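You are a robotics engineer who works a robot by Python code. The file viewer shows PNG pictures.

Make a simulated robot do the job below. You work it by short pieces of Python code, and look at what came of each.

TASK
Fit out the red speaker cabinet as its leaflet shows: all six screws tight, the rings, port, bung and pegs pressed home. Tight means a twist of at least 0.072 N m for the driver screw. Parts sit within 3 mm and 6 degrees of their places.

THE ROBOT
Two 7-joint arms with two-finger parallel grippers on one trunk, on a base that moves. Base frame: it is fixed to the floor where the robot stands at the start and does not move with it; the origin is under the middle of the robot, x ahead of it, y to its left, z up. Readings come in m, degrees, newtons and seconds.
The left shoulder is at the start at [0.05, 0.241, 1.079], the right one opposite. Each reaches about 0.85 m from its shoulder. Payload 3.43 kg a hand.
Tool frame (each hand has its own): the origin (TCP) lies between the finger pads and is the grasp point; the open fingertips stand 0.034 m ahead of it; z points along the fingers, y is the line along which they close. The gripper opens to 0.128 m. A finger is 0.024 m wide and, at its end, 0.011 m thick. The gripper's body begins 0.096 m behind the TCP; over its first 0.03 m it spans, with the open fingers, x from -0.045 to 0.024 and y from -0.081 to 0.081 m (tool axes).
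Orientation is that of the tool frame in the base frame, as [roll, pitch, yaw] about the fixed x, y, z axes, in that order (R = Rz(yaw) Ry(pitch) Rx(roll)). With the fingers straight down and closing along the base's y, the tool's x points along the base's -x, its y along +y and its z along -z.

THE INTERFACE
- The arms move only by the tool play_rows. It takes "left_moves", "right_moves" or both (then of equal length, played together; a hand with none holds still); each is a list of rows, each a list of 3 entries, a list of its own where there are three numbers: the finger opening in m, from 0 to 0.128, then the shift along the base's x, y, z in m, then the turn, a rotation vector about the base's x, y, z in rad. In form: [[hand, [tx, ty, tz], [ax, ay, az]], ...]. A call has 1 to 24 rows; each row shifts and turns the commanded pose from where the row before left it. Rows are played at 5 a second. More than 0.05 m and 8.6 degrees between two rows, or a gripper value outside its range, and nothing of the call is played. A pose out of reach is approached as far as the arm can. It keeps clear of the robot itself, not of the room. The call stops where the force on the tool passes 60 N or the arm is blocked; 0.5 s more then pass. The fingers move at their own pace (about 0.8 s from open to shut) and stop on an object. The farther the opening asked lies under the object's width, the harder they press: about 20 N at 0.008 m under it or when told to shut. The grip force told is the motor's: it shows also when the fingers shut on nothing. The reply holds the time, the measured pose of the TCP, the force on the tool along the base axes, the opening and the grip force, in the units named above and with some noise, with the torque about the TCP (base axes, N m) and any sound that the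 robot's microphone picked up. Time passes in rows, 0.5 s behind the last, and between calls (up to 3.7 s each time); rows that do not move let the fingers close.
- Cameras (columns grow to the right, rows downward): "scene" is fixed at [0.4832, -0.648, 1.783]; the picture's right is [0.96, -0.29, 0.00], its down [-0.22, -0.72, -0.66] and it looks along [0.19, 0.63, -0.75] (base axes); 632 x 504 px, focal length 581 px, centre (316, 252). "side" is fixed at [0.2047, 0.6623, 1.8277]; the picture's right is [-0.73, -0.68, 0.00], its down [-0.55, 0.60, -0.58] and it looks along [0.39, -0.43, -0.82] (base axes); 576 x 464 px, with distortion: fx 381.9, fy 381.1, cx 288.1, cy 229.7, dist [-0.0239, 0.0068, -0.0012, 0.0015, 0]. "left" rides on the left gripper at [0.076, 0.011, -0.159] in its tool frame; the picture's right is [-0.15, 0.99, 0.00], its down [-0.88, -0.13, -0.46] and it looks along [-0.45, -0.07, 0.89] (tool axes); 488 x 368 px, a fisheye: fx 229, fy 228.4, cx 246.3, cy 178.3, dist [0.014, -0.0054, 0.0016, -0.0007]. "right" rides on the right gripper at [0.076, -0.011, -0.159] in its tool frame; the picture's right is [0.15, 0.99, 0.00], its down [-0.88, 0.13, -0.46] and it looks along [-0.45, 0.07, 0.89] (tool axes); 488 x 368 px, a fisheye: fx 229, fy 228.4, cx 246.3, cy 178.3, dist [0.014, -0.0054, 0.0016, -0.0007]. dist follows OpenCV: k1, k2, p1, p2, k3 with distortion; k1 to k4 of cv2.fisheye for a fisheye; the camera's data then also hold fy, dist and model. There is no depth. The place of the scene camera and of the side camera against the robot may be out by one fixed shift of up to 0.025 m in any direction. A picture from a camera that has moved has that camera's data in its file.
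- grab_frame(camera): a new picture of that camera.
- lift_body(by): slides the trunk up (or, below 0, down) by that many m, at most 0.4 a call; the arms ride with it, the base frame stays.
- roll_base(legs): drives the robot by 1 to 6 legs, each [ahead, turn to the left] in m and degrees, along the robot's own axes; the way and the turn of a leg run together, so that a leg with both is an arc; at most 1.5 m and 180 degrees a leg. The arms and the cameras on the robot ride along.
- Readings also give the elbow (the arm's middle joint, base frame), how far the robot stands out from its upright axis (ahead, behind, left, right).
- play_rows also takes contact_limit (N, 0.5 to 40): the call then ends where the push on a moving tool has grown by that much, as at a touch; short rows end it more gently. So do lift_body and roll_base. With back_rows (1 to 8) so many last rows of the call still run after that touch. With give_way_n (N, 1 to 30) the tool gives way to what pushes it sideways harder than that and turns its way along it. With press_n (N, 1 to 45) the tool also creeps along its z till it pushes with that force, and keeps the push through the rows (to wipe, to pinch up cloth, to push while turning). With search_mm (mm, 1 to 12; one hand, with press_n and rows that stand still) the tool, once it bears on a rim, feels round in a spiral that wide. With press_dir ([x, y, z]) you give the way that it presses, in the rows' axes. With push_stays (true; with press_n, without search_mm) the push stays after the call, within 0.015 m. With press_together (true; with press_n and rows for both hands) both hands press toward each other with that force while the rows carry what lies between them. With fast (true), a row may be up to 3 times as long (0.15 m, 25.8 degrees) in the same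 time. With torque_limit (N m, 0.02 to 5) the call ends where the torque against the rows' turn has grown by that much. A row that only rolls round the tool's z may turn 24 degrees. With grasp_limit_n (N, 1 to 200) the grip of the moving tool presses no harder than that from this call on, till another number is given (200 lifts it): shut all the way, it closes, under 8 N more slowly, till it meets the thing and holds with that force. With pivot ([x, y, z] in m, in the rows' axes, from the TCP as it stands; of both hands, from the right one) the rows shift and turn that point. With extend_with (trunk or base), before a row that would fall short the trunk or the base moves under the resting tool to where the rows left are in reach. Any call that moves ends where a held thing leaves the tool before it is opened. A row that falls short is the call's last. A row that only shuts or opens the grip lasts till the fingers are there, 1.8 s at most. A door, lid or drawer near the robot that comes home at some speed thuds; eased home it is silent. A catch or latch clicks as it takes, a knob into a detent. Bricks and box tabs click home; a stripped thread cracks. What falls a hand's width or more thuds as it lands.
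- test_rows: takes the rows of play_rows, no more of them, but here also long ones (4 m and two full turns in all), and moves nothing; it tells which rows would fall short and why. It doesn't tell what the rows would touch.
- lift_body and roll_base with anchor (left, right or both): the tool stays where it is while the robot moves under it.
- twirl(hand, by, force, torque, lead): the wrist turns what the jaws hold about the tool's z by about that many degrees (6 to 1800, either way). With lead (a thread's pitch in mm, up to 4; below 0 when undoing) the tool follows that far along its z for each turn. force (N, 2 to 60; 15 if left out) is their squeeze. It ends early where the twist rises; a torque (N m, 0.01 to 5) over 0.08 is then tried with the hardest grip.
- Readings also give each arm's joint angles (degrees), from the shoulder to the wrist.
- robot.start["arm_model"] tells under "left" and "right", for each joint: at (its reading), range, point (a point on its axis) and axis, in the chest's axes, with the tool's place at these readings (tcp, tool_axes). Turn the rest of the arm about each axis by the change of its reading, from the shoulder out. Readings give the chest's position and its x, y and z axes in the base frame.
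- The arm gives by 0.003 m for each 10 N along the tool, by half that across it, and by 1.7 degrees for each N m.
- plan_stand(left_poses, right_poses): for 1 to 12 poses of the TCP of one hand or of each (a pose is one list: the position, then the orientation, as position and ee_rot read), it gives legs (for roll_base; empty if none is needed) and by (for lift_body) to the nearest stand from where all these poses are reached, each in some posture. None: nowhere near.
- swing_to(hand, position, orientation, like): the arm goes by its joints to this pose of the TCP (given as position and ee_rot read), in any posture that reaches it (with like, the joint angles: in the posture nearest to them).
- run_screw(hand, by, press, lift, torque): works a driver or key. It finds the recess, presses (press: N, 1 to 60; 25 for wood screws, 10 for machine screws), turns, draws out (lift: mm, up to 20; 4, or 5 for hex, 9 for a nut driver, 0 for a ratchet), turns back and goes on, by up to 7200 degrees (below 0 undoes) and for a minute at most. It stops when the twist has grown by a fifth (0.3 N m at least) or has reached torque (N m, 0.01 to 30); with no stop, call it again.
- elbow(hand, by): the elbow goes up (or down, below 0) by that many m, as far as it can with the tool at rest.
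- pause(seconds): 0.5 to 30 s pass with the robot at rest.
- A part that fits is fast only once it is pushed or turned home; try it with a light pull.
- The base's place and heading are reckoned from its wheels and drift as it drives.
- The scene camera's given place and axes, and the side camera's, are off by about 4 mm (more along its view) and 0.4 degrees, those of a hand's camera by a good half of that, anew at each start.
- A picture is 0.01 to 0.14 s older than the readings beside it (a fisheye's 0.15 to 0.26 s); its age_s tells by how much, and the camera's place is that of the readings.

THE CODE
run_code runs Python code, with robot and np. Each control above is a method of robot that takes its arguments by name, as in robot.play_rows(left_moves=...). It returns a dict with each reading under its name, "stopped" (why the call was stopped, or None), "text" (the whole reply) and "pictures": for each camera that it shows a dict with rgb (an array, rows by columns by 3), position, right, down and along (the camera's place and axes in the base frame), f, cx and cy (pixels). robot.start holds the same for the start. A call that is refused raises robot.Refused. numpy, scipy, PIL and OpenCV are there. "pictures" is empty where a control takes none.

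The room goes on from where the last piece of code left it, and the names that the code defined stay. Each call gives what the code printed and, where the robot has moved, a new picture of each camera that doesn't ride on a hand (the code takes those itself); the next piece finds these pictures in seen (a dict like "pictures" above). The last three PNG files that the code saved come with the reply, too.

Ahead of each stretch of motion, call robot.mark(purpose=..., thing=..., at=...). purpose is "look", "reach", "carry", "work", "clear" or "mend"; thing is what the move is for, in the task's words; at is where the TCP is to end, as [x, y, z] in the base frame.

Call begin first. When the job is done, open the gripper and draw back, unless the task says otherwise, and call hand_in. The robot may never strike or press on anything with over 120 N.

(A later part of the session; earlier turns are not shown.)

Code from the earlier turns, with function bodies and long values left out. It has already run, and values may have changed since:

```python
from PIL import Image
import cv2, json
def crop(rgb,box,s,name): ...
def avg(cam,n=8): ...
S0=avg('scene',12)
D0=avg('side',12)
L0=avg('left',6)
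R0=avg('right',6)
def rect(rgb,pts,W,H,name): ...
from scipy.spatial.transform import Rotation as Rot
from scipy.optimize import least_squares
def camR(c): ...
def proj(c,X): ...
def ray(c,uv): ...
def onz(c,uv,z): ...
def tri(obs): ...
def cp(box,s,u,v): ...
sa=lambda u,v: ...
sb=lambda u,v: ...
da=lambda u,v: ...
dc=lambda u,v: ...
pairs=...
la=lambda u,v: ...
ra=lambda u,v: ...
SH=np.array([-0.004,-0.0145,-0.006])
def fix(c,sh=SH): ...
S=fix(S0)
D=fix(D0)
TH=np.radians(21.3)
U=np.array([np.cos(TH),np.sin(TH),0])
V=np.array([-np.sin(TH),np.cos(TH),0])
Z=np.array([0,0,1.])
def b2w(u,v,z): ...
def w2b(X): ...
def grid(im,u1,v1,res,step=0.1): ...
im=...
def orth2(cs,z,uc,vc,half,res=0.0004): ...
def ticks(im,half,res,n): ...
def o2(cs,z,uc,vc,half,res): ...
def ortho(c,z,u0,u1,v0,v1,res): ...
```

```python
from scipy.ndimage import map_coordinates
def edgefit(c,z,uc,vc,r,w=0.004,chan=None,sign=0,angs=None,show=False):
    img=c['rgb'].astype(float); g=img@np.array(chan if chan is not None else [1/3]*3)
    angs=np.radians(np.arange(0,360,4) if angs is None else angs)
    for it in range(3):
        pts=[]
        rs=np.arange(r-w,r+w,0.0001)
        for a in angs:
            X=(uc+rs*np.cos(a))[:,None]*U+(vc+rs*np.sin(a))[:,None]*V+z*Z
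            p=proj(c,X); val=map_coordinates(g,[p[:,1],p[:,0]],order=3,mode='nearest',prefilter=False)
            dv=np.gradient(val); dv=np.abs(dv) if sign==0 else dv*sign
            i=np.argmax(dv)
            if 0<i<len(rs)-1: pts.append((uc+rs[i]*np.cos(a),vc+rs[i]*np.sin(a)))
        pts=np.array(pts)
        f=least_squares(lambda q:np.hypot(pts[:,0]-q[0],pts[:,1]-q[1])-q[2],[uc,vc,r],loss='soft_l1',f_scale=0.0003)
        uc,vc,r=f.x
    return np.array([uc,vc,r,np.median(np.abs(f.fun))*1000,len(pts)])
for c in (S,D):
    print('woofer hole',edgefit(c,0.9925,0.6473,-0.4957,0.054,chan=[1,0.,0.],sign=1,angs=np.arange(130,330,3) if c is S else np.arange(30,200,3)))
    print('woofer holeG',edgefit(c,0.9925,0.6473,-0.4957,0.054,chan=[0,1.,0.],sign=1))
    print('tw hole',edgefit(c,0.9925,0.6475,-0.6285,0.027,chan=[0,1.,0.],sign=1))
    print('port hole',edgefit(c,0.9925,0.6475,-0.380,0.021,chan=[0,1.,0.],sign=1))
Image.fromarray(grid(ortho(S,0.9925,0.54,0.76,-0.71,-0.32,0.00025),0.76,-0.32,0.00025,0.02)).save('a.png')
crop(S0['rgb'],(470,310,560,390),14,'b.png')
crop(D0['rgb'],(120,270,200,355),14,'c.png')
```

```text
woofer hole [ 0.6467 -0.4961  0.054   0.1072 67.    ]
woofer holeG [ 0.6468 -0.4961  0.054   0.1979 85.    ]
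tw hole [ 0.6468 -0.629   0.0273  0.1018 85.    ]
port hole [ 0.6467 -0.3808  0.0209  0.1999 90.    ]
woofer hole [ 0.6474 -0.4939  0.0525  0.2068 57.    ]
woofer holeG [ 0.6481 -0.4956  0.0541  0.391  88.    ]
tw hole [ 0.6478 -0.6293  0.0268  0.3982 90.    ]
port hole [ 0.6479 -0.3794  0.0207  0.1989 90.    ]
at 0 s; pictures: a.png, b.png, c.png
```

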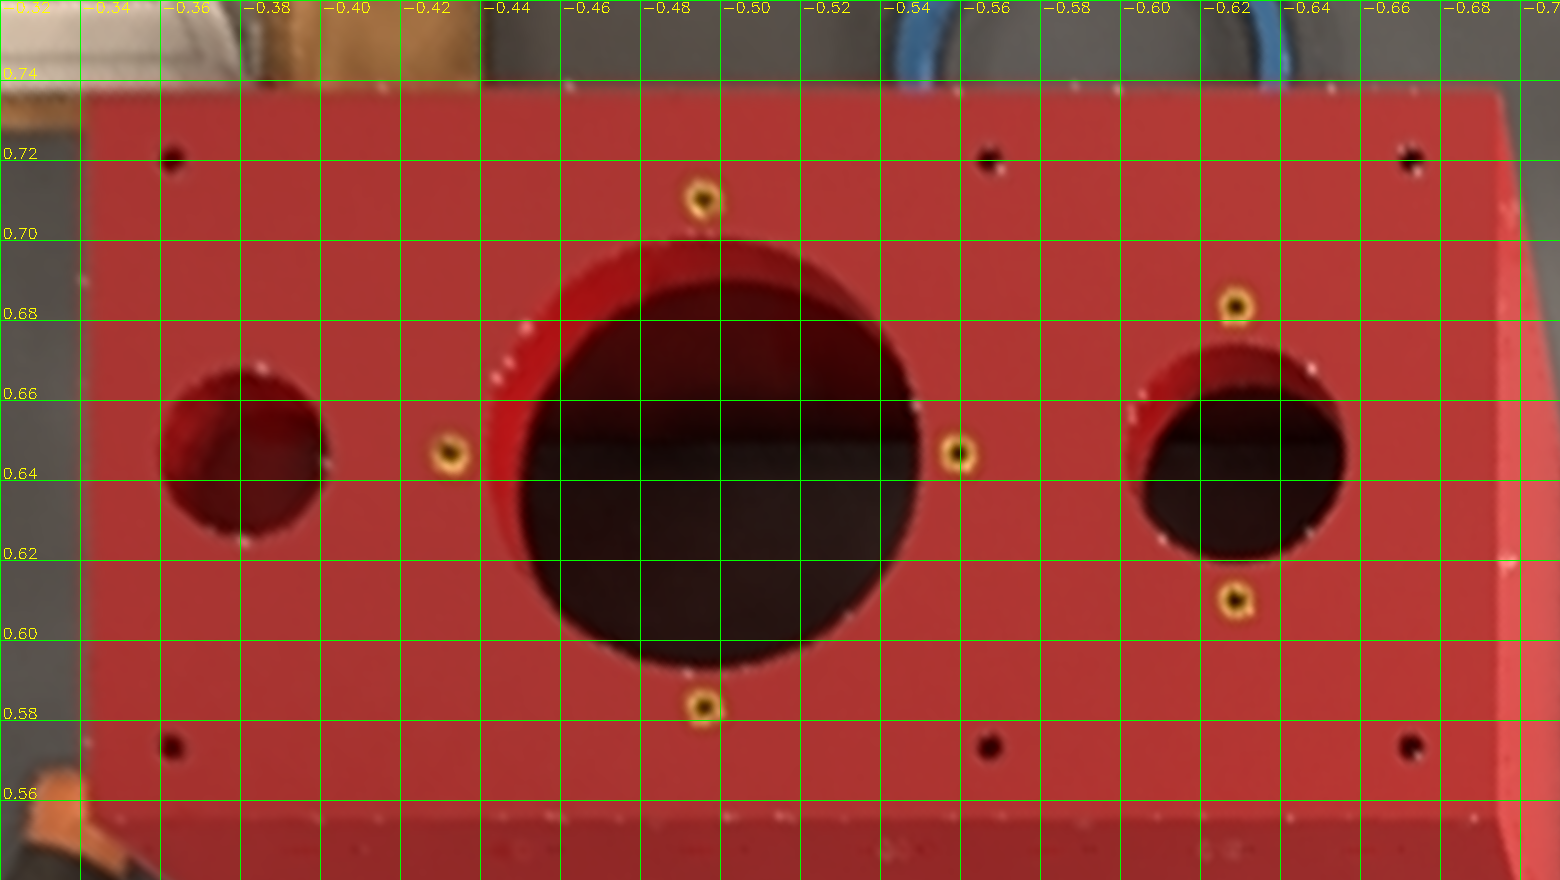

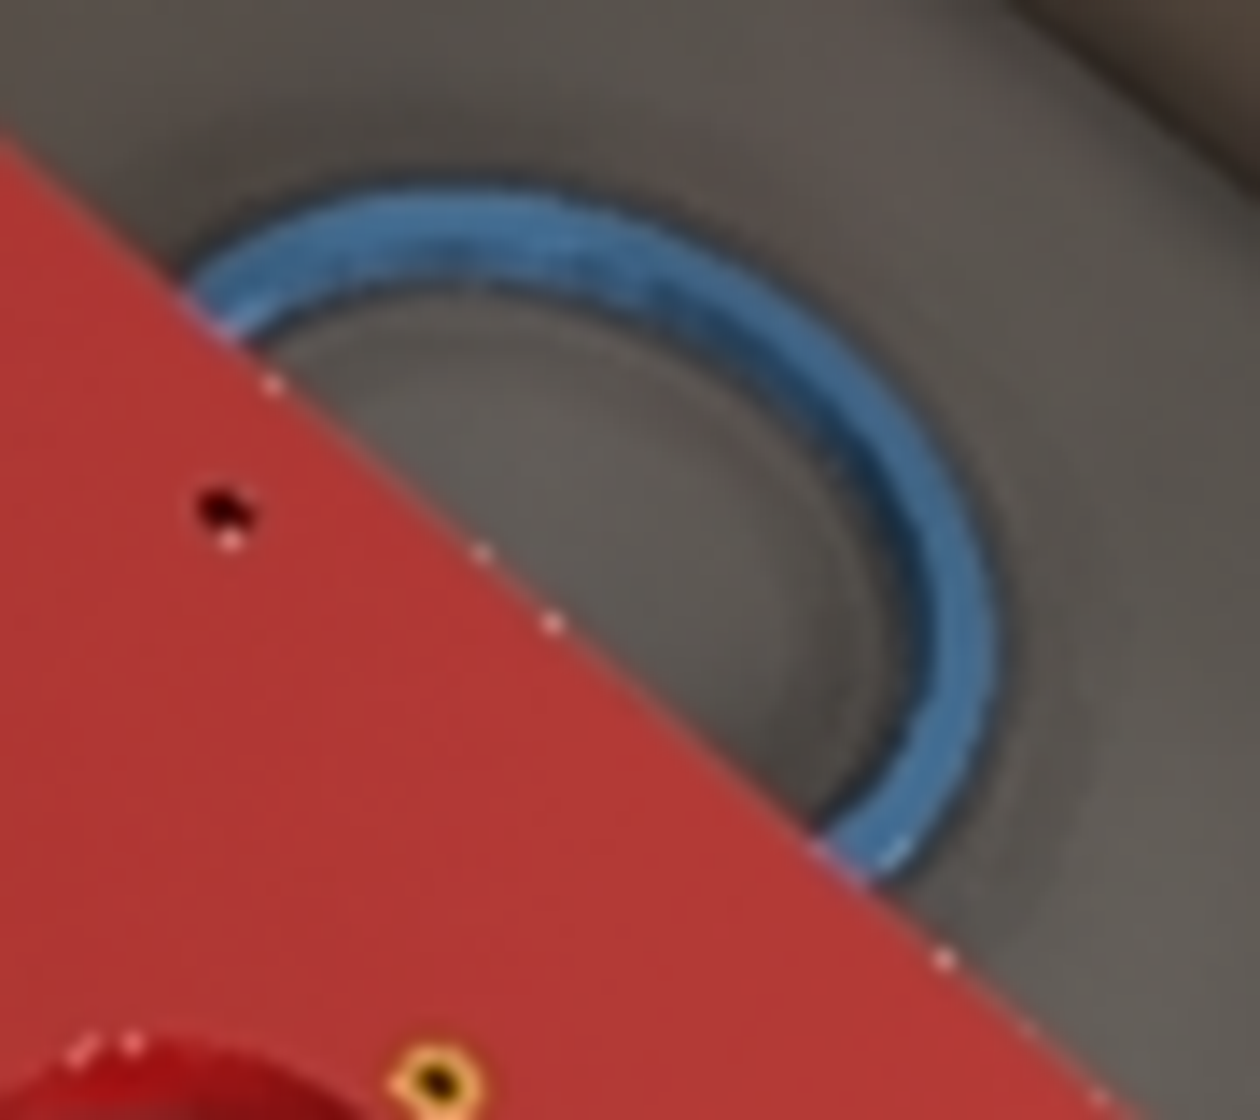

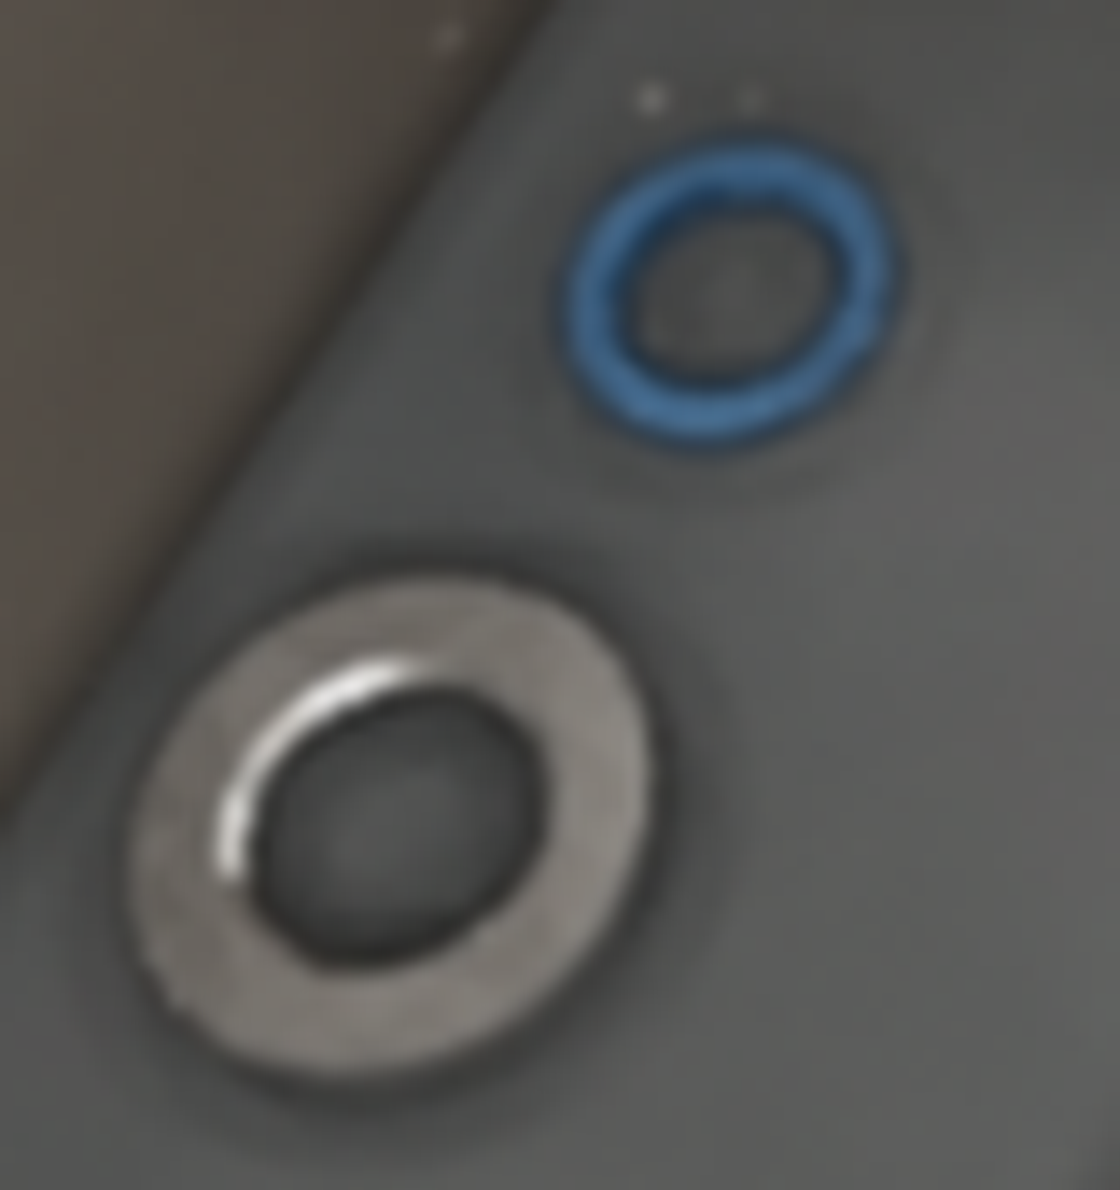

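```python
def Rdown(yaw_b=0,tilt=0,tdir=0):
    # fingers down; yaw_b: turn against the bench axes (0: closes along v, camera toward the robot); tilt: fingers lean toward bench direction tdir
    R=Rot.from_euler('z',np.degrees(TH)+yaw_b,degrees=True)*Rot.from_euler('xyz',[180,0,180],degrees=True)
    if tilt:
        d=np.cos(np.radians(tdir))*U+np.sin(np.radians(tdir))*V
        R=Rot.from_rotvec(np.cross(d,Z)*np.radians(tilt))*R
    return R
print(Rdown(0,20,0).as_matrix())
def pose(u,v,z,R): return list(map(float,b2w(u,v,z)))+list(map(float,R.as_euler('xyz',degrees=True)))
def legs_end(legs,x=0.0028,y=0.0011,h=0.1):
    for a,t in legs:
        tr=np.radians(t); hr=np.radians(h)
        if abs(tr)<1e-6: x+=a*np.cos(hr); y+=a*np.sin(hr)
        else: x+=a/tr*(np.sin(hr+tr)-np.sin(hr)); y+=a/tr*(-np.cos(hr+tr)+np.cos(hr))
        h+=t
    return w2b([x,y,0])[:2],h-21.3
def ps(**k):
    try: r=robot.plan_stand(**k)
    except robot.Refused as e: print('ref',e); return
    print({a:b for a,b in r.items() if a not in('pictures','text')}, legs_end(r['legs']) if r.get('legs') is not None else None); return r
r=ps(left_poses=[pose(0.915,0.195,0.86,Rdown(0))]); print(r['text'])
ps(right_poses=[pose(0.86,-0.555,0.86,Rdown(0))])
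ps(left_poses=[pose(0.435,0.255,0.875,Rdown(0)),pose(0.683,-0.629,1.04,Rdown(-45))])
ps(left_poses=[pose(0.477,0.255,0.875,Rdown(0)),pose(0.72,-0.673,1.04,Rdown(-45))])
ps(left_poses=[pose(0.915,0.195,0.86,Rdown(0))],right_poses=[pose(0.86,-0.555,0.86,Rdown(0))])
```

```text
[[-0.8755 -0.3633  0.3187]
 [-0.3413  0.9317  0.1242]
 [-0.342   0.     -0.9397]]
{'stopped': None, 'legs': [[0.0, 56.3], [0.2704, 0.0], [0.0, -116.3]], 'by': -0.1} (array([0.2242, 0.1555]), -81.2)
legs: [[0.0, 56.3], [0.2704, 0.0], [0.0, -116.3]]
by: -0.1
{'stopped': None, 'legs': [[0.0, -45.0], [0.4243, 0.0], [0.0, 105.0]], 'by': 0.0} (array([ 0.1742, -0.3882]), 38.8)
{'stopped': None, 'legs': [[0.0, -33.7], [0.2704, 0.0], [0.0, -26.3]], 'by': 0.1} (array([ 0.1585, -0.2212]), -81.2)
{'stopped': None, 'legs': [[0.0, -33.7], [0.2704, 0.0], [0.0, -26.3]], 'by': 0.1} (array([ 0.1585, -0.2212]), -81.2)
{'stopped': None, 'legs': None, 'by': None} None
at 0 s; pictures: scene, side
```

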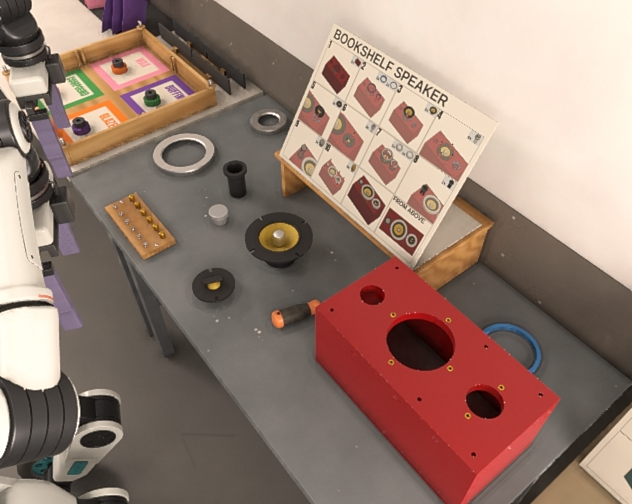

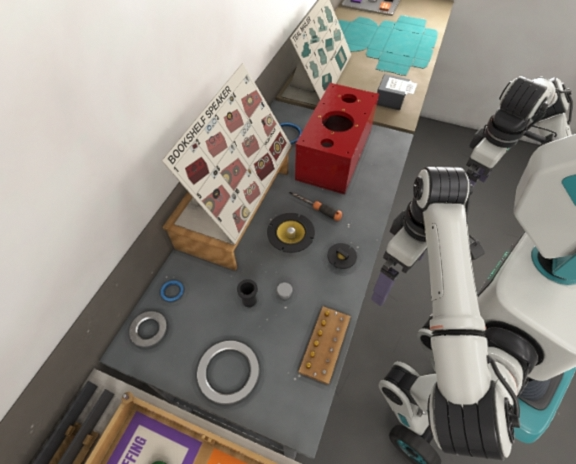

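```python
sl=lambda u,v:cp((270,15),5,u,v); dl=lambda u,v:cp((155,55),7,u,v)
for k,(a,b) in {'TL':(sl(320,40),dl(52,737)),'TR':(sl(1145,535),dl(615,55)),'BR':(sl(720,1280),dl(955,630)),'BL':(sl(45,705),dl(562,1325))}.items():
    X,e=tri([(S,a),(D,b)]); print(k,w2b(X),e)
def drawbox(c,s,boxes):
    im=cv2.resize(c['rgb'],None,fx=s,fy=s,interpolation=cv2.INTER_CUBIC)
    for (x0,x1,y0,y1,z),col in boxes:
        t=np.linspace(0,1,20)[:,None]; cs=np.array([[x0,y0,z],[x1,y0,z],[x1,y1,z],[x0,y1,z],[x0,y0,z]])
        P=np.vstack([cs[i]*(1-t)+cs[i+1]*t for i in range(4)]); p=((proj(c,P)+.5)*s).astype(np.int32)
        cv2.polylines(im,[p],False,col,1)
    return im
bx=[((-0.13,0.13,-0.15,0.15,0.82),(255,0,0)),((-0.13,0.13,-0.15,0.15,0.70),(255,255,0)),((-0.13,0.13,-0.15,0.15,1.15),(0,255,0))]
Image.fromarray(drawbox(D,2.5,bx)).save('a.png')
Image.fromarray(np.hstack([drawbox(L0,2,bx),drawbox(R0,2,bx)])).save('b.png')
```

```text
TL [0.913  0.0547 1.2148] [array([ 0.5, -0.7]), array([0.5, 0.6])]
TR [ 0.9127 -0.3634  1.217 ] [array([ 0.4, -0.5]), array([0.2, 0.3])]
BR [ 0.7648 -0.3673  0.9556] [array([ 0.2, -0.2]), array([0.1, 0.1])]
BL [0.7637 0.0546 0.9541] [array([ 0.5, -0.4]), array([0.4, 0.3])]
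at 0 s; pictures: a.png, b.png
```

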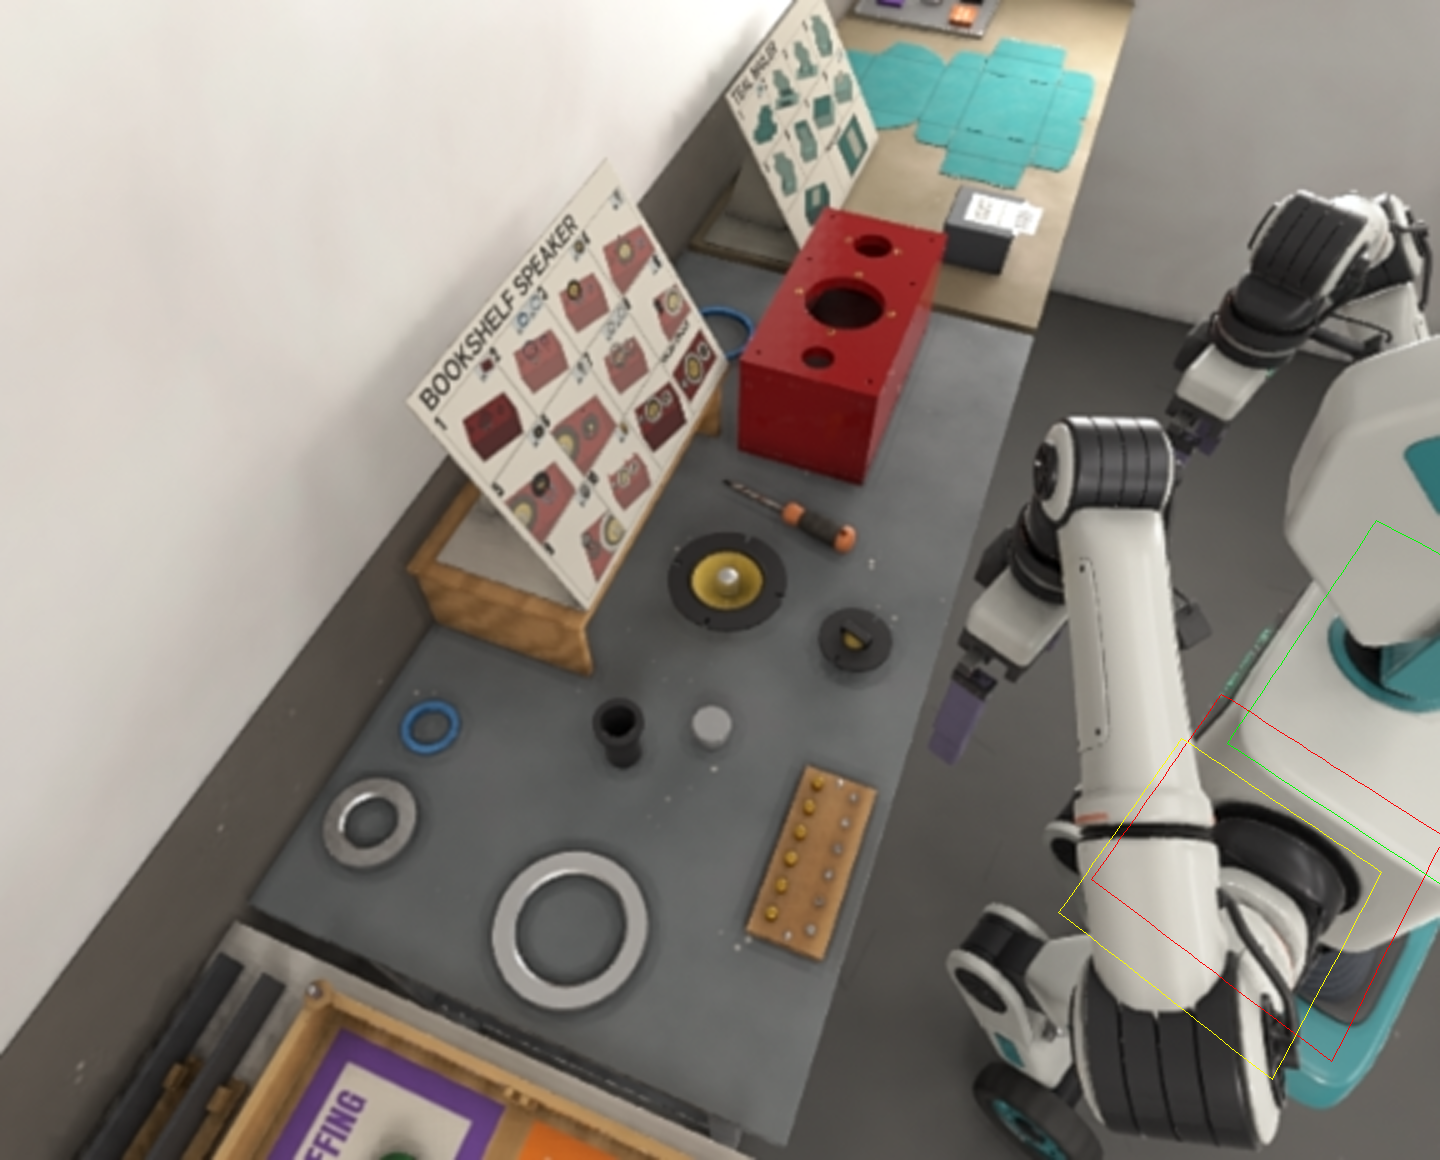

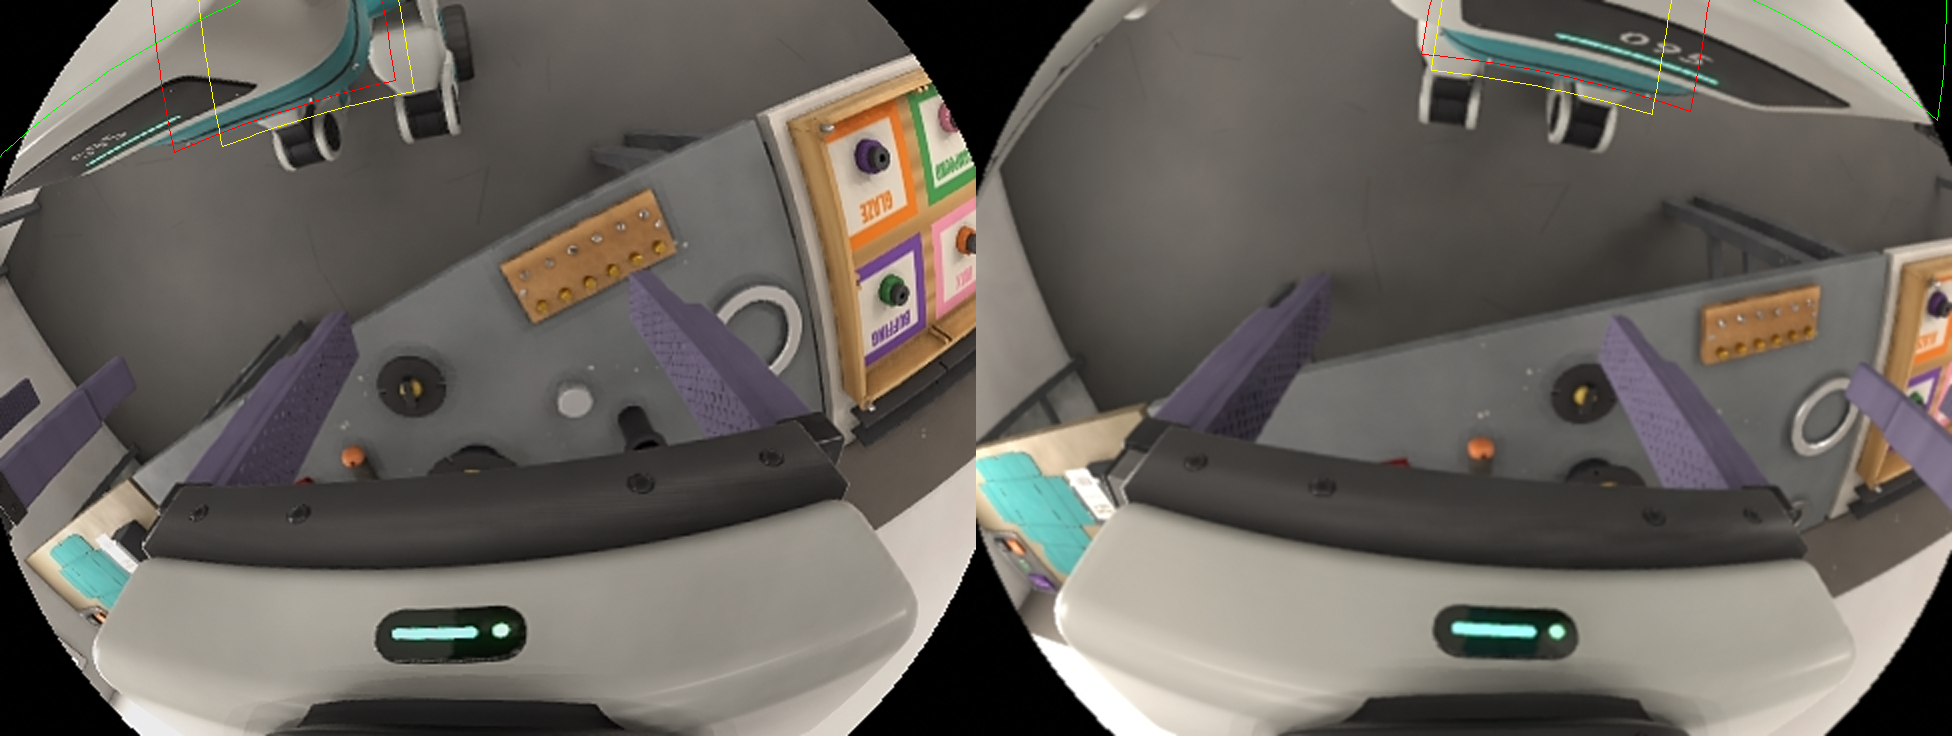

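```python
import time
ST=robot.start
def Rof(st,h): return Rot.from_euler('xyz',st[h+'_ee_rot'],degrees=True)
def hyp(stand,P,R):
    u,v,h,lift=stand
    o=b2w(u,v,lift); Q=Rot.from_euler('z',21.3+h,degrees=True)
    return Q.inv().apply(P-o)+np.array([0.0,0.0,0]),Q.inv()*R
def testseq(stand,seq,hand='left'):
    p=np.array(ST[hand+'_position']); R=Rof(ST,hand); rows=[]
    for (u,v,z,yaw,*t) in seq:
        P2,R2=hyp(stand,b2w(u,v,z),Rdown(yaw,*t))
        rows.append([0.05,list(map(float,P2-p)),list(map(float,(R2*R.inv()).as_rotvec()))]); p,R=P2,R2
    t0=time.time()
    try: r=robot.test_rows(**{hand+'_moves':rows})
    except robot.Refused as e: print('ref',e); return
    print(stand,r['text'],round(time.time()-t0,1)); return r
seq=[(0.65,-0.45,1.1,-30),(0.647,-0.629,1.04,-30),(0.65,-0.3,1.1,0),(0.62,-0.05,1.05,30),(0.435,0.255,0.95,60),(0.435,0.255,0.87,60),(0.62,-0.05,1.05,30),(0.65,-0.3,1.1,0),(0.574,-0.672,1.04,-30),(0.72,-0.672,1.04,-30)]
r=testseq((0.17,-0.25,-80,0.1),seq); print(r.keys())
r=testseq((0.11,-0.25,-75,0.1),seq)
r=testseq((0.17,-0.33,-50,0.1),seq)
r=testseq((0.2,-0.45,-20,0.1),seq)
```

```text
(0.17, -0.25, -80, 0.1) left hand would fall short: row 4, 5, 6, 7, 8 (row 4: joint 2, 6 at its end (1 is at the shoulder); short by 0.188 m and 22.0 degrees; another posture of the arm reaches the last pose; with extend_with the robot looks for a place from which the rows are in reach) 0.7
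dict_keys(['stopped', 'text', 'left hand would fall short', 'pictures'])
(0.11, -0.25, -75, 0.1) left hand would fall short: row 4, 5, 6, 7, 8 (row 4: joint 2, 6 at its end (1 is at the shoulder); short by 0.114 m and 13.0 degrees; another posture of the arm reaches the last pose; with extend_with the robot looks for a place from which the rows are in reach) 0.8
(0.17, -0.33, -50, 0.1) left hand would fall short: row 2, 4, 5, 6, 7, 9, 10 (row 2: joint 1, 2 at its end (1 is at the shoulder); short by 0.023 m and 0.0 degrees; another posture of the arm reaches the last pose; with extend_with the robot looks for a place from which the rows are in reach) 0.8
(0.2, -0.45, -20, 0.1) left hand would fall short: row 2, 3, 4, 5, 7, 9, 10 (row 2: joint 1, 2 at its end (1 is at the shoulder); short by 0.16 m and 0.0 degrees; another posture of the arm reaches the last pose; with extend_with the robot looks for a place from which the rows are in reach) 0.5
at 0 s; pictures: scene, side
```

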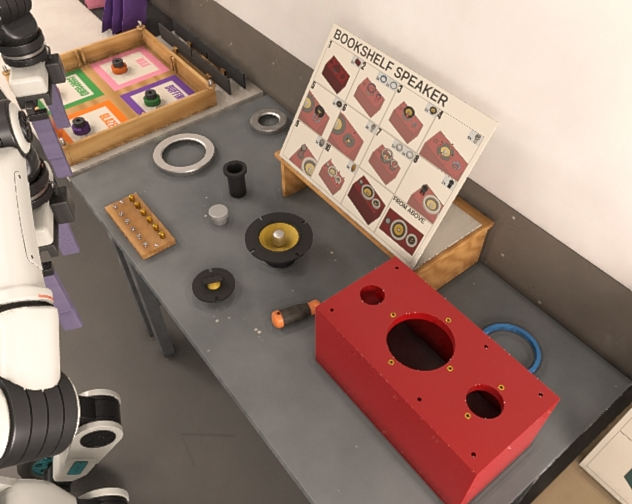

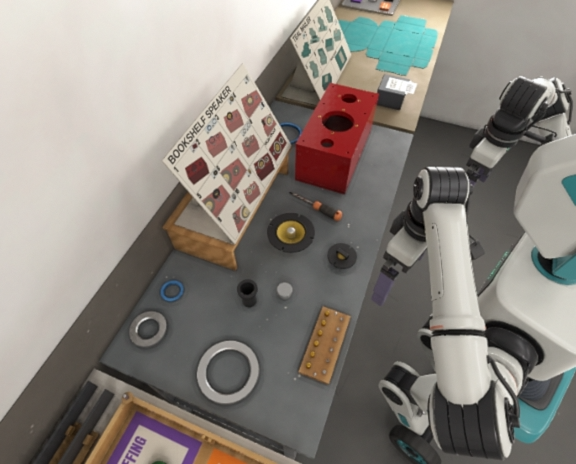

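```python
AM=ST['arm_model']
def rotm(ax,a):
    x,y,z=ax; K=np.array([[0,-z,y],[z,0,-x],[-y,x,0]]); return np.eye(3)+np.sin(a)*K+(1-np.cos(a))*K@K
def fk(h,q,all=False):
    m=AM[h]; R=np.eye(3); t=np.zeros(3); pts=[];axs=[]
    for i in range(7):
        ax=np.array(m['axis'][i]); ax=ax/np.linalg.norm(ax); p=np.array(m['point'][i])
        pts.append(R@p+t); axs.append(R@ax)
        Ri=rotm(ax,np.radians(q[i]-m['at'][i])); t=R@(p-Ri@p)+t; R=R@Ri
    P=R@np.array(m['tcp'])+t; T=R@np.array(m['tool_axes']).T
    return (P,T,np.array(pts),np.array(axs)) if all else (P,T)
P,T,pts,axs=fk('left',[0]*7,True); print(pts,axs,P,T)
P,T,pts,axs=fk('right',[0]*7,True); print(pts,axs,P,T)
```

```text
[[ 0.05    0.1768  0.    ]
 [ 0.05    0.2412  0.    ]
 [ 0.05    0.2413 -0.093 ]
 [ 0.07    0.2412 -0.31  ]
 [ 0.05    0.2413 -0.406 ]
 [ 0.05    0.2412 -0.61  ]
 [ 0.05    0.2413 -0.665 ]] [[ 0.     -1.      0.    ]
 [ 1.      0.     -0.    ]
 [-0.     -0.0001  1.    ]
 [ 0.     -1.     -0.0001]
 [ 0.     -0.0001  1.    ]
 [ 0.0001 -1.     -0.0002]
 [ 0.0001 -0.0002  1.    ]] [ 0.05    0.2412 -0.846 ] [[-1.     -0.0001 -0.0001]
 [-0.0001  1.      0.0002]
 [ 0.0001  0.0002 -1.    ]]
[[ 0.05   -0.1767  0.    ]
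 [ 0.05   -0.2411  0.    ]
 [ 0.05   -0.2412 -0.093 ]
 [ 0.0701 -0.2411 -0.31  ]
 [ 0.0501 -0.2412 -0.406 ]
 [ 0.0501 -0.2411 -0.61  ]
 [ 0.05   -0.2411 -0.665 ]] [[ 0.     -1.      0.    ]
 [-1.      0.     -0.    ]
 [ 0.      0.     -1.    ]
 [ 0.0001 -1.     -0.0001]
 [-0.      0.     -1.    ]
 [ 0.0002 -1.      0.    ]
 [-0.     -0.     -1.    ]] [ 0.0499 -0.2411 -0.846 ] [[-1.     -0.0001 -0.    ]
 [-0.0001  1.     -0.    ]
 [ 0.     -0.     -1.    ]]
at 0 s; pictures: none, as the robot has not moved
```

```python
import matplotlib
LIM=np.array(AM['left']['range']); R00=np.diag([-1.,1,-1])
def Ry(a): c,s=np.cos(a),np.sin(a); return np.array([[c,0,s],[0,1,0],[-s,0,c]])
def Rz(a): c,s=np.cos(a),np.sin(a); return np.array([[c,-s,0],[s,c,0],[0,0,1]])
def Rx(a): c,s=np.cos(a),np.sin(a); return np.array([[1,0,0],[0,c,-s],[0,s,c]])
E0=np.array([0.02,0,-0.31]); F0=np.array([-0.02,0,-0.30])
_q4=np.radians(np.linspace(8,150,600)); _d4=np.array([np.linalg.norm(E0+Ry(-a)@F0) for a in _q4])
wrap=lambda a:(a+180)%360-180
def ik(P,T,psi):
    # left arm, chest axes. psi 0: elbow up; + : elbow to the left of the shoulder->wrist line
    W=P-0.236*T[:,2]-np.array([0.05,0.2412,0]); d=np.linalg.norm(W)
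    if d>_d4[0] or d<_d4[-1]: return []
    q4=np.interp(-d,-_d4,_q4); w0=E0+Ry(-q4)@F0; n0=w0/d; e0=E0-n0*(E0@n0); e0/=np.linalg.norm(e0)
    n=W/d; up=Z-n*n[2]; up/=np.linalg.norm(up); lf=np.cross(up,n); e=np.cos(psi)*up+np.sin(psi)*lf
    R3=np.c_[n,e,np.cross(n,e)]@np.c_[n0,e0,np.cross(n0,e0)].T
    out=[]; z=R3[:,2]  # = Ry(-q1)[0,-s2,c2]
    for br in (1,-1):
        c2=br*np.hypot(z[0],z[2]); q2=np.arctan2(-z[1],c2); q1=np.arctan2(-z[0]*br,z[2]*br)
        M=(Ry(-q1)@Rx(q2)).T@R3; q3=np.arctan2(M[1,0],M[0,0])
        N=(R3@Ry(-q4)).T@T@R00
        for wb in (1,-1):
            s6=wb*np.hypot(N[0,2],N[1,2]); q6=np.arctan2(s6,N[2,2]); q5=np.arctan2(-N[1,2]*wb,-N[0,2]*wb)
            K=(Rz(q5)@Ry(-q6)).T@N; q7=np.arctan2(K[1,0],K[0,0])
            q=np.degrees([q1,q2,q3,q4,q5,q6,q7]); 
            if q[1]<-90:q[1]+=360
            out.append((br,wb,q,R3@E0+np.array([0.05,0.2412,0])))
    return out
def marg(q,n=7): return np.min(np.minimum(q-LIM[:,0],LIM[:,1]-q)[:n])
P,T=fk('left',ST['left_joint angles'])
for s in ik(P,T,np.radians(75)): print(s, fk('left',s[2])[0]-P)
def fmap(r,dz):
    azs=np.arange(-30,200,3); ps=np.arange(-150,151,3); im=np.zeros((len(ps),len(azs),3),np.uint8)
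    for i,a in enumerate(azs):
        P=np.array([0.05+r*np.cos(np.radians(a)),0.2412+r*np.sin(np.radians(a)),dz-0.236])
        for j,p in enumerate(ps):
            for br,wb,q,el in ik(P,R00,np.radians(p)):
                if marg(q,6)>1: im[j,i,0 if br==1 else 2]=200; im[j,i,1]|=(120 if wb==1 else 60)
    im=cv2.resize(im,None,fx=5,fy=4,interpolation=cv2.INTER_NEAREST)
    for a in (0,45,90,135,180): x=int((a+30)/3*5); cv2.line(im,(x,0),(x,im.shape[0]),(255,255,255),1); cv2.putText(im,str(a),(x,12),0,.4,(255,255,0))
    for p in (-90,0,90): y=int((p+150)/3*4); cv2.line(im,(0,y),(im.shape[1],y),(255,255,255),1); cv2.putText(im,str(p),(0,y),0,.4,(255,255,0))
    cv2.putText(im,'r%.2f dz%.2f'%(r,dz),(100,395),0,.6,(255,255,0)); return im
Image.fromarray(np.vstack([np.hstack([fmap(r,dz) for r in (0.3,0.4,0.5,0.57)]) for dz in (0.16,0.05,-0.1)])).save('a.png')
```

```text
Traceback (most recent call last):
  File "code14", line 2, in <module>
    import matplotlib
ModuleNotFoundError: No module named 'matplotlib'
at 0 s; pictures: none, as the robot has not moved
```

```python
LIM=np.array(AM['left']['range']); R00=np.diag([-1.,1,-1])
def Ry(a): c,s=np.cos(a),np.sin(a); return np.array([[c,0,s],[0,1,0],[-s,0,c]])
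def Rz(a): c,s=np.cos(a),np.sin(a); return np.array([[c,-s,0],[s,c,0],[0,0,1]])
def Rx(a): c,s=np.cos(a),np.sin(a); return np.array([[1,0,0],[0,c,-s],[0,s,c]])
E0=np.array([0.02,0,-0.31]); F0=np.array([-0.02,0,-0.30])
_q4=np.radians(np.linspace(8,150,600)); _d4=np.array([np.linalg.norm(E0+Ry(-a)@F0) for a in _q4])
wrap=lambda a:(a+180)%360-180
def ik(P,T,psi):
    W=P-0.236*T[:,2]-np.array([0.05,0.2412,0]); d=np.linalg.norm(W)
    if d>_d4[0] or d<_d4[-1]: return []
    q4=np.interp(-d,-_d4,_q4); w0=E0+Ry(-q4)@F0; n0=w0/d; e0=E0-n0*(E0@n0); e0/=np.linalg.norm(e0)
    n=W/d; up=Z-n*n[2]; up/=np.linalg.norm(up); lf=np.cross(up,n); e=np.cos(psi)*up+np.sin(psi)*lf
    R3=np.c_[n,e,np.cross(n,e)]@np.c_[n0,e0,np.cross(n0,e0)].T
    out=[]; z=R3[:,2]
    for br in (1,-1):
        c2=br*np.hypot(z[0],z[2]); q2=np.arctan2(-z[1],c2); q1=np.arctan2(-z[0]*br,z[2]*br)
        M=(Ry(-q1)@Rx(q2)).T@R3; q3=np.arctan2(M[1,0],M[0,0])
        N=(R3@Ry(-q4)).T@T@R00
        for wb in (1,-1):
            s6=wb*np.hypot(N[0,2],N[1,2]); q6=np.arctan2(s6,N[2,2]); q5=np.arctan2(-N[1,2]*wb,-N[0,2]*wb)
            K=(Rz(q5)@Ry(-q6)).T@N; q7=np.arctan2(K[1,0],K[0,0])
            q=np.degrees([q1,q2,q3,q4,q5,q6,q7]); 
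            if q[1]<-90:q[1]+=360
            out.append((br,wb,q,R3@E0+np.array([0.05,0.2412,0])))
    return out
def marg(q,n=7): return np.min(np.minimum(q-LIM[:,0],LIM[:,1]-q)[:n])
P,T=fk('left',ST['left_joint angles'])
for s in ik(P,T,np.radians(55)): print(s, fk('left',s[2])[0]-P)
def fmap(r,dz):
    azs=np.arange(-30,200,4); ps=np.arange(-152,153,4); im=np.zeros((len(ps),len(azs),3),np.uint8)
    for i,a in enumerate(azs):
        P=np.array([0.05+r*np.cos(np.radians(a)),0.2412+r*np.sin(np.radians(a)),dz-0.236])
        for j,p in enumerate(ps):
            for br,wb,q,el in ik(P,R00,np.radians(p)):
                if marg(q,6)>1: im[j,i,0 if br==1 else 2]=200; im[j,i,1]|=(128 if wb==1 else 64)
    im=cv2.resize(im,None,fx=7,fy=5,interpolation=cv2.INTER_NEAREST)
    for a in (0,45,90,135,180): x=int((a+30)/4*7); cv2.line(im,(x,0),(x,im.shape[0]),(255,255,255),1); cv2.putText(im,str(a),(x,12),0,.4,(255,255,0))
    for p in (-90,0,90): y=int((p+152)/4*5); cv2.line(im,(0,y),(im.shape[1],y),(255,255,255),1); cv2.putText(im,str(p),(0,y),0,.4,(255,255,0))
    cv2.putText(im,'r%.2f dz%.2f'%(r,dz),(100,375),0,.6,(255,255,0)); return im
Image.fromarray(np.vstack([np.hstack([fmap(r,dz) for r in (0.3,0.4,0.5,0.57)]) for dz in (0.16,0.05,-0.1)])).save('a.png')
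```

```text
(1, 1, array([ 177.0421,   39.2607, -135.0922,  103.6058,  -29.7807,  102.5194, -135.8529]), array([0.077 , 0.4265, 0.2479])) [ 0.     -0.     -0.0001]
(1, -1, array([ 177.0421,   39.2607, -135.0922,  103.6058,  150.2193, -102.5194,   44.1471]), array([0.077 , 0.4265, 0.2479])) [-0.0001 -0.0001  0.    ]
(-1, 1, array([  -2.9579,  140.7393,   44.9078,  103.6058,  -29.7807,  102.5194, -135.8529]), array([0.077 , 0.4265, 0.2479])) [-0.     -0.0001 -0.    ]
(-1, -1, array([  -2.9579,  140.7393,   44.9078,  103.6058,  150.2193, -102.5194,   44.1471]), array([0.077 , 0.4265, 0.2479])) [-0.0002 -0.0002  0.0001]
at 0 s; pictures: a.png
```

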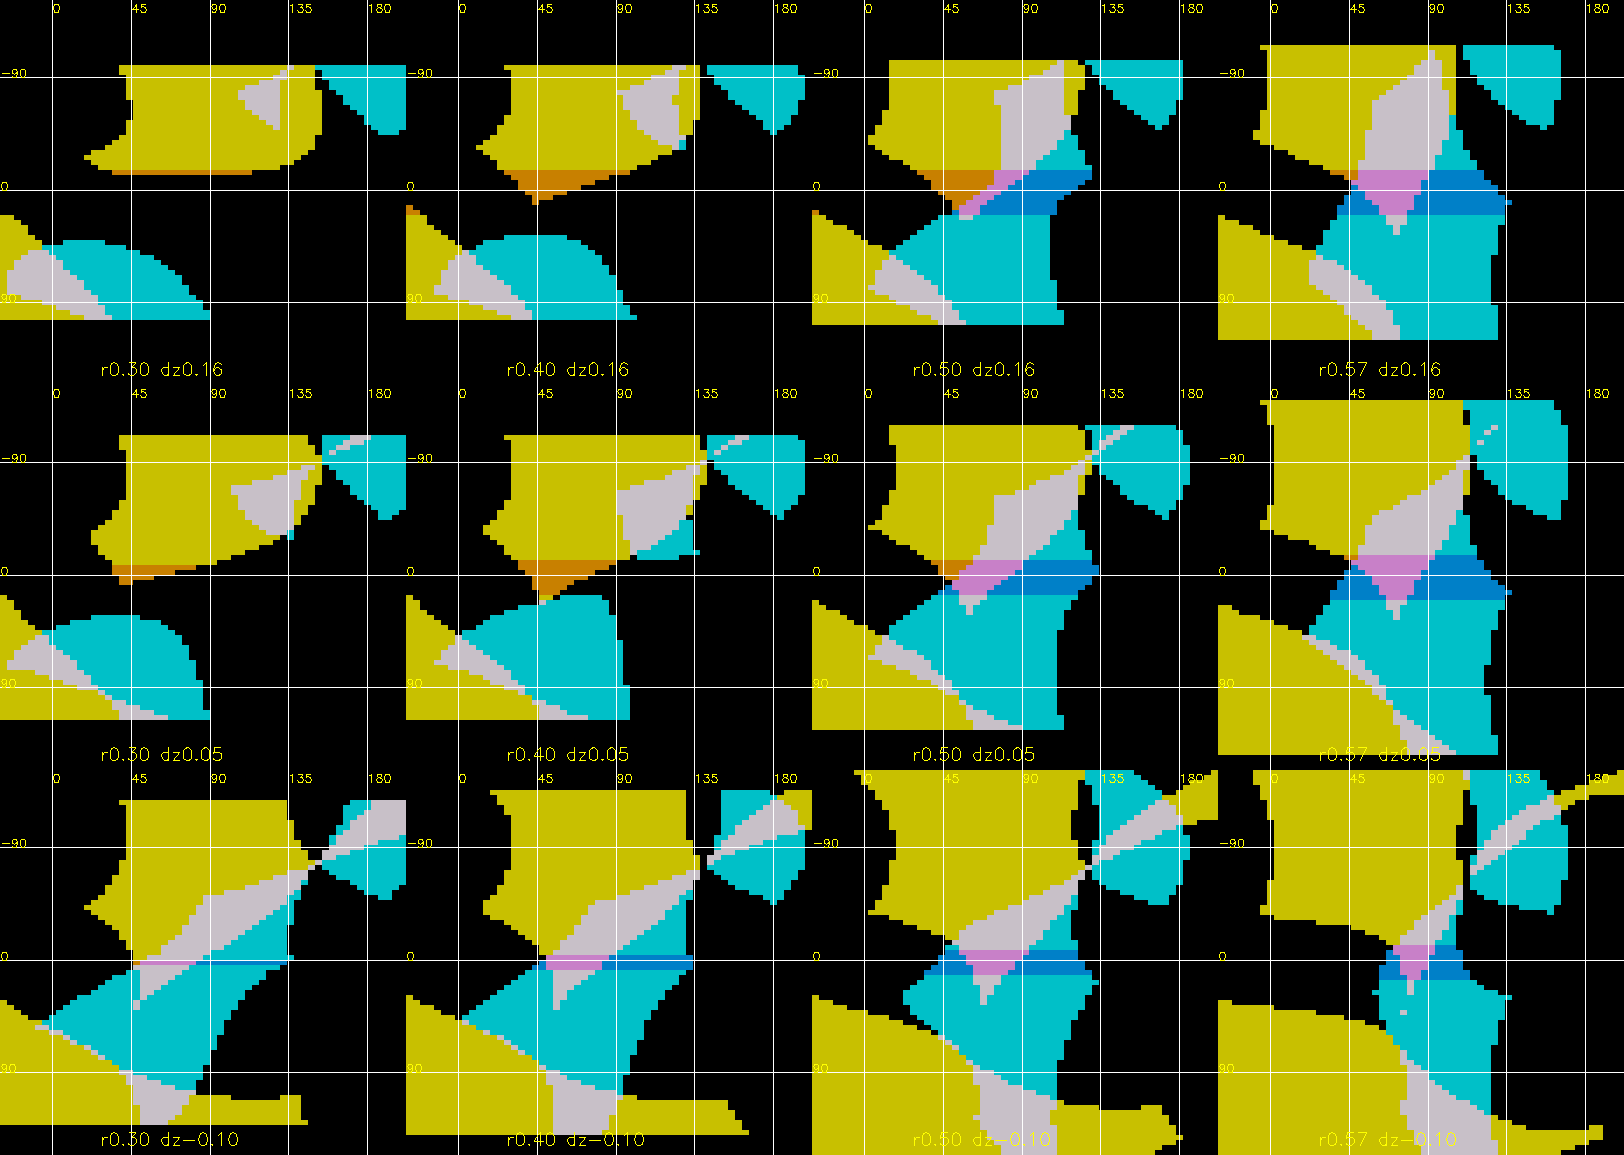

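```python
MY=np.diag([1.,-1,1])
def testmir(stand,seq):
    hand='right'; p=np.array(ST[hand+'_position']); R=Rof(ST,hand); rows=[]
    for (u,v,z,yaw,*t) in seq:
        P2,R2=hyp(stand,b2w(u,v,z),Rdown(yaw,*t)); P2=MY@P2; R2=Rot.from_matrix(MY@R2.as_matrix()@MY)
        rows.append([0.05,list(map(float,P2-p)),list(map(float,(R2*R.inv()).as_rotvec()))]); p,R=P2,R2
    try: r=robot.test_rows(right_moves=rows)
    except robot.Refused as e: print('ref',e); return
    print(stand,r['text']); return r
def feas(stand,u,v,z,yaw,*t,br=1,wb=1,mm=2):
    P2,R2=hyp(stand,b2w(u,v,z),Rdown(yaw,*t)); P2=P2-np.array([0,0,1.078]); out=[]
    for p in range(0,170,3):
        for b,w,q,el in ik(P2,R2.as_matrix(),np.radians(p)):
            if b==br and w==wb and marg(q,6)>mm: out.append((p,q,el))
    if not out: return None
    best=max(out,key=lambda o:marg(o[1],6))
    return (out[0][0],out[-1][0]),best[0],np.round(best[1]),round(best[2][2]+1.078+stand[3],2)
seq=[(0.647,-0.629,1.1,-20),(0.72,-0.672,1.04,-20),(0.574,-0.672,1.04,-20),(0.65,-0.35,1.1,0),(0.62,-0.1,1.05,20),(0.435,0.255,0.93,60),(0.435,0.255,0.87,60),(0.435,0.105,0.93,60),(0.435,0.105,0.87,60),(0.477,0.105,0.93,60),(0.62,-0.1,1.05,20),(0.65,-0.35,1.1,0),(0.574,-0.362,1.04,-20),(0.492,-0.086,1.04,0),(0.492,-0.086,0.88,0)]
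for st in [(0.205,-0.43,-25,0.13),(0.205,-0.43,-25,0.05),(0.21,-0.47,-18,0.13),(0.195,-0.40,-35,0.13)]:
    testmir(st,seq)
st=(0.205,-0.43,-25,0.13)
for s in seq+[(0.858,-0.553,0.86,0),(0.858,-0.498,0.86,0),(0.62,0.28,0.86,0),(0.695,0.139,0.92,0),(0.6565,-0.087,0.91,0)]: print(s,feas(st,*s))
```

```text
(0.205, -0.43, -25, 0.13) right hand would fall short: row 14, 15 (row 14: joint 4 at its end (1 is at the shoulder); short by 0.225 m and 15.0 degrees; the last pose is in reach with the trunk moved by 0.05 m; with extend_with the robot looks for a place from which the rows are in reach)
(0.205, -0.43, -25, 0.05) right hand would fall short: row 5, 6, 7, 8, 9, 10, 11, 12, 14, 15 (row 5: joint 1, 6 at its end (1 is at the shoulder); short by 0.101 m and 8.0 degrees; the last pose is in reach with the trunk moved by 0.1 m; with extend_with the robot looks for a place from which the rows are in reach)
(0.21, -0.47, -18, 0.13) right hand would fall short: row 14, 15 (row 14: joint 4 at its end (1 is at the shoulder); short by 0.191 m and 13.0 degrees; another posture of the arm reaches the last pose; with extend_with the robot looks for a place from which the rows are in reach)
(0.195, -0.4, -35, 0.13) right hand would fall short: row 6, 7, 8, 9, 10, 11, 14, 15 (row 6: joint 2, 6 at its end (1 is at the shoulder); short by 0.282 m and 27.0 degrees; the last pose is in reach with the trunk moved by 0.05 m; with extend_with the robot looks for a place from which the rows are in reach)
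(0.647, -0.629, 1.1, -20) ((18, 108), 60, array([ 120.,    7., -110.,   74.,  -57.,   84., -114.]), np.float64(1.35))
(0.72, -0.672, 1.04, -20) ((27, 135), 84, array([  99.,   -2.,  -93.,   46.,  -82.,   94., -127.]), np.float64(1.25))
(0.574, -0.672, 1.04, -20) ((9, 114), 81, array([102.,   1., -92.,  79., -78.,  90., -97.]), np.float64(1.27))
(0.65, -0.35, 1.1, 0) ((60, 105), 75, array([ 138.,   57., -121.,  119.,  -64.,   88., -101.]), np.float64(1.34))
(0.62, -0.1, 1.05, 20) None
(0.435, 0.255, 0.93, 60) ((120, 135), 126, array([ -58.,   36.,   96.,   79., -122.,  108., -167.]), np.float64(1.08))
(0.435, 0.255, 0.87, 60) ((111, 153), 126, array([ -52.,   33.,   90.,   76., -126.,  102., -169.]), np.float64(1.06))
(0.435, 0.105, 0.93, 60) ((117, 120), 117, array([ -62.,   19.,   89.,  118., -110.,  109., -141.]), np.float64(1.07))
(0.435, 0.105, 0.87, 60) ((111, 129), 120, array([ -55.,   16.,   82.,  115., -121.,  105., -146.]), np.float64(1.04))
(0.477, 0.105, 0.93, 60) ((114, 120), 117, array([ -61.,   27.,   86.,  115., -111.,  109., -136.]), np.float64(1.08))
(0.62, -0.1, 1.05, 20) None
(0.65, -0.35, 1.1, 0) ((60, 105), 75, array([ 138.,   57., -121.,  119.,  -64.,   88., -101.]), np.float64(1.34))
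(0.574, -0.362, 1.04, -20) ((54, 108), 60, array([ 147.,   50., -138.,  136.,  -64.,   68., -109.]), np.float64(1.38))
(0.492, -0.086, 1.04, 0) None
(0.492, -0.086, 0.88, 0) None
(0.858, -0.553, 0.86, 0) ((36, 159), 51, array([  85.,   -1., -130.,   17.,  -53.,   74., -141.]), np.float64(1.17))
(0.858, -0.498, 0.86, 0) ((39, 159), 75, array([  85.,   18., -106.,   43.,  -80.,   74., -130.]), np.float64(1.17))
(0.62, 0.28, 0.86, 0) ((0, 159), 117, array([ -37.,   66.,   62.,   39., -119.,   88.,  135.]), np.float64(1.11))
(0.695, 0.139, 0.92, 0) ((0, 138), 111, array([ -45.,   65.,   62.,   75., -110.,   98.,  168.]), np.float64(1.12))
(0.6565, -0.087, 0.91, 0) ((0, 123), 105, array([ -47.,   63.,   49.,  119., -106.,   98., -147.]), np.float64(1.11))
at 0 s; pictures: scene, side
```

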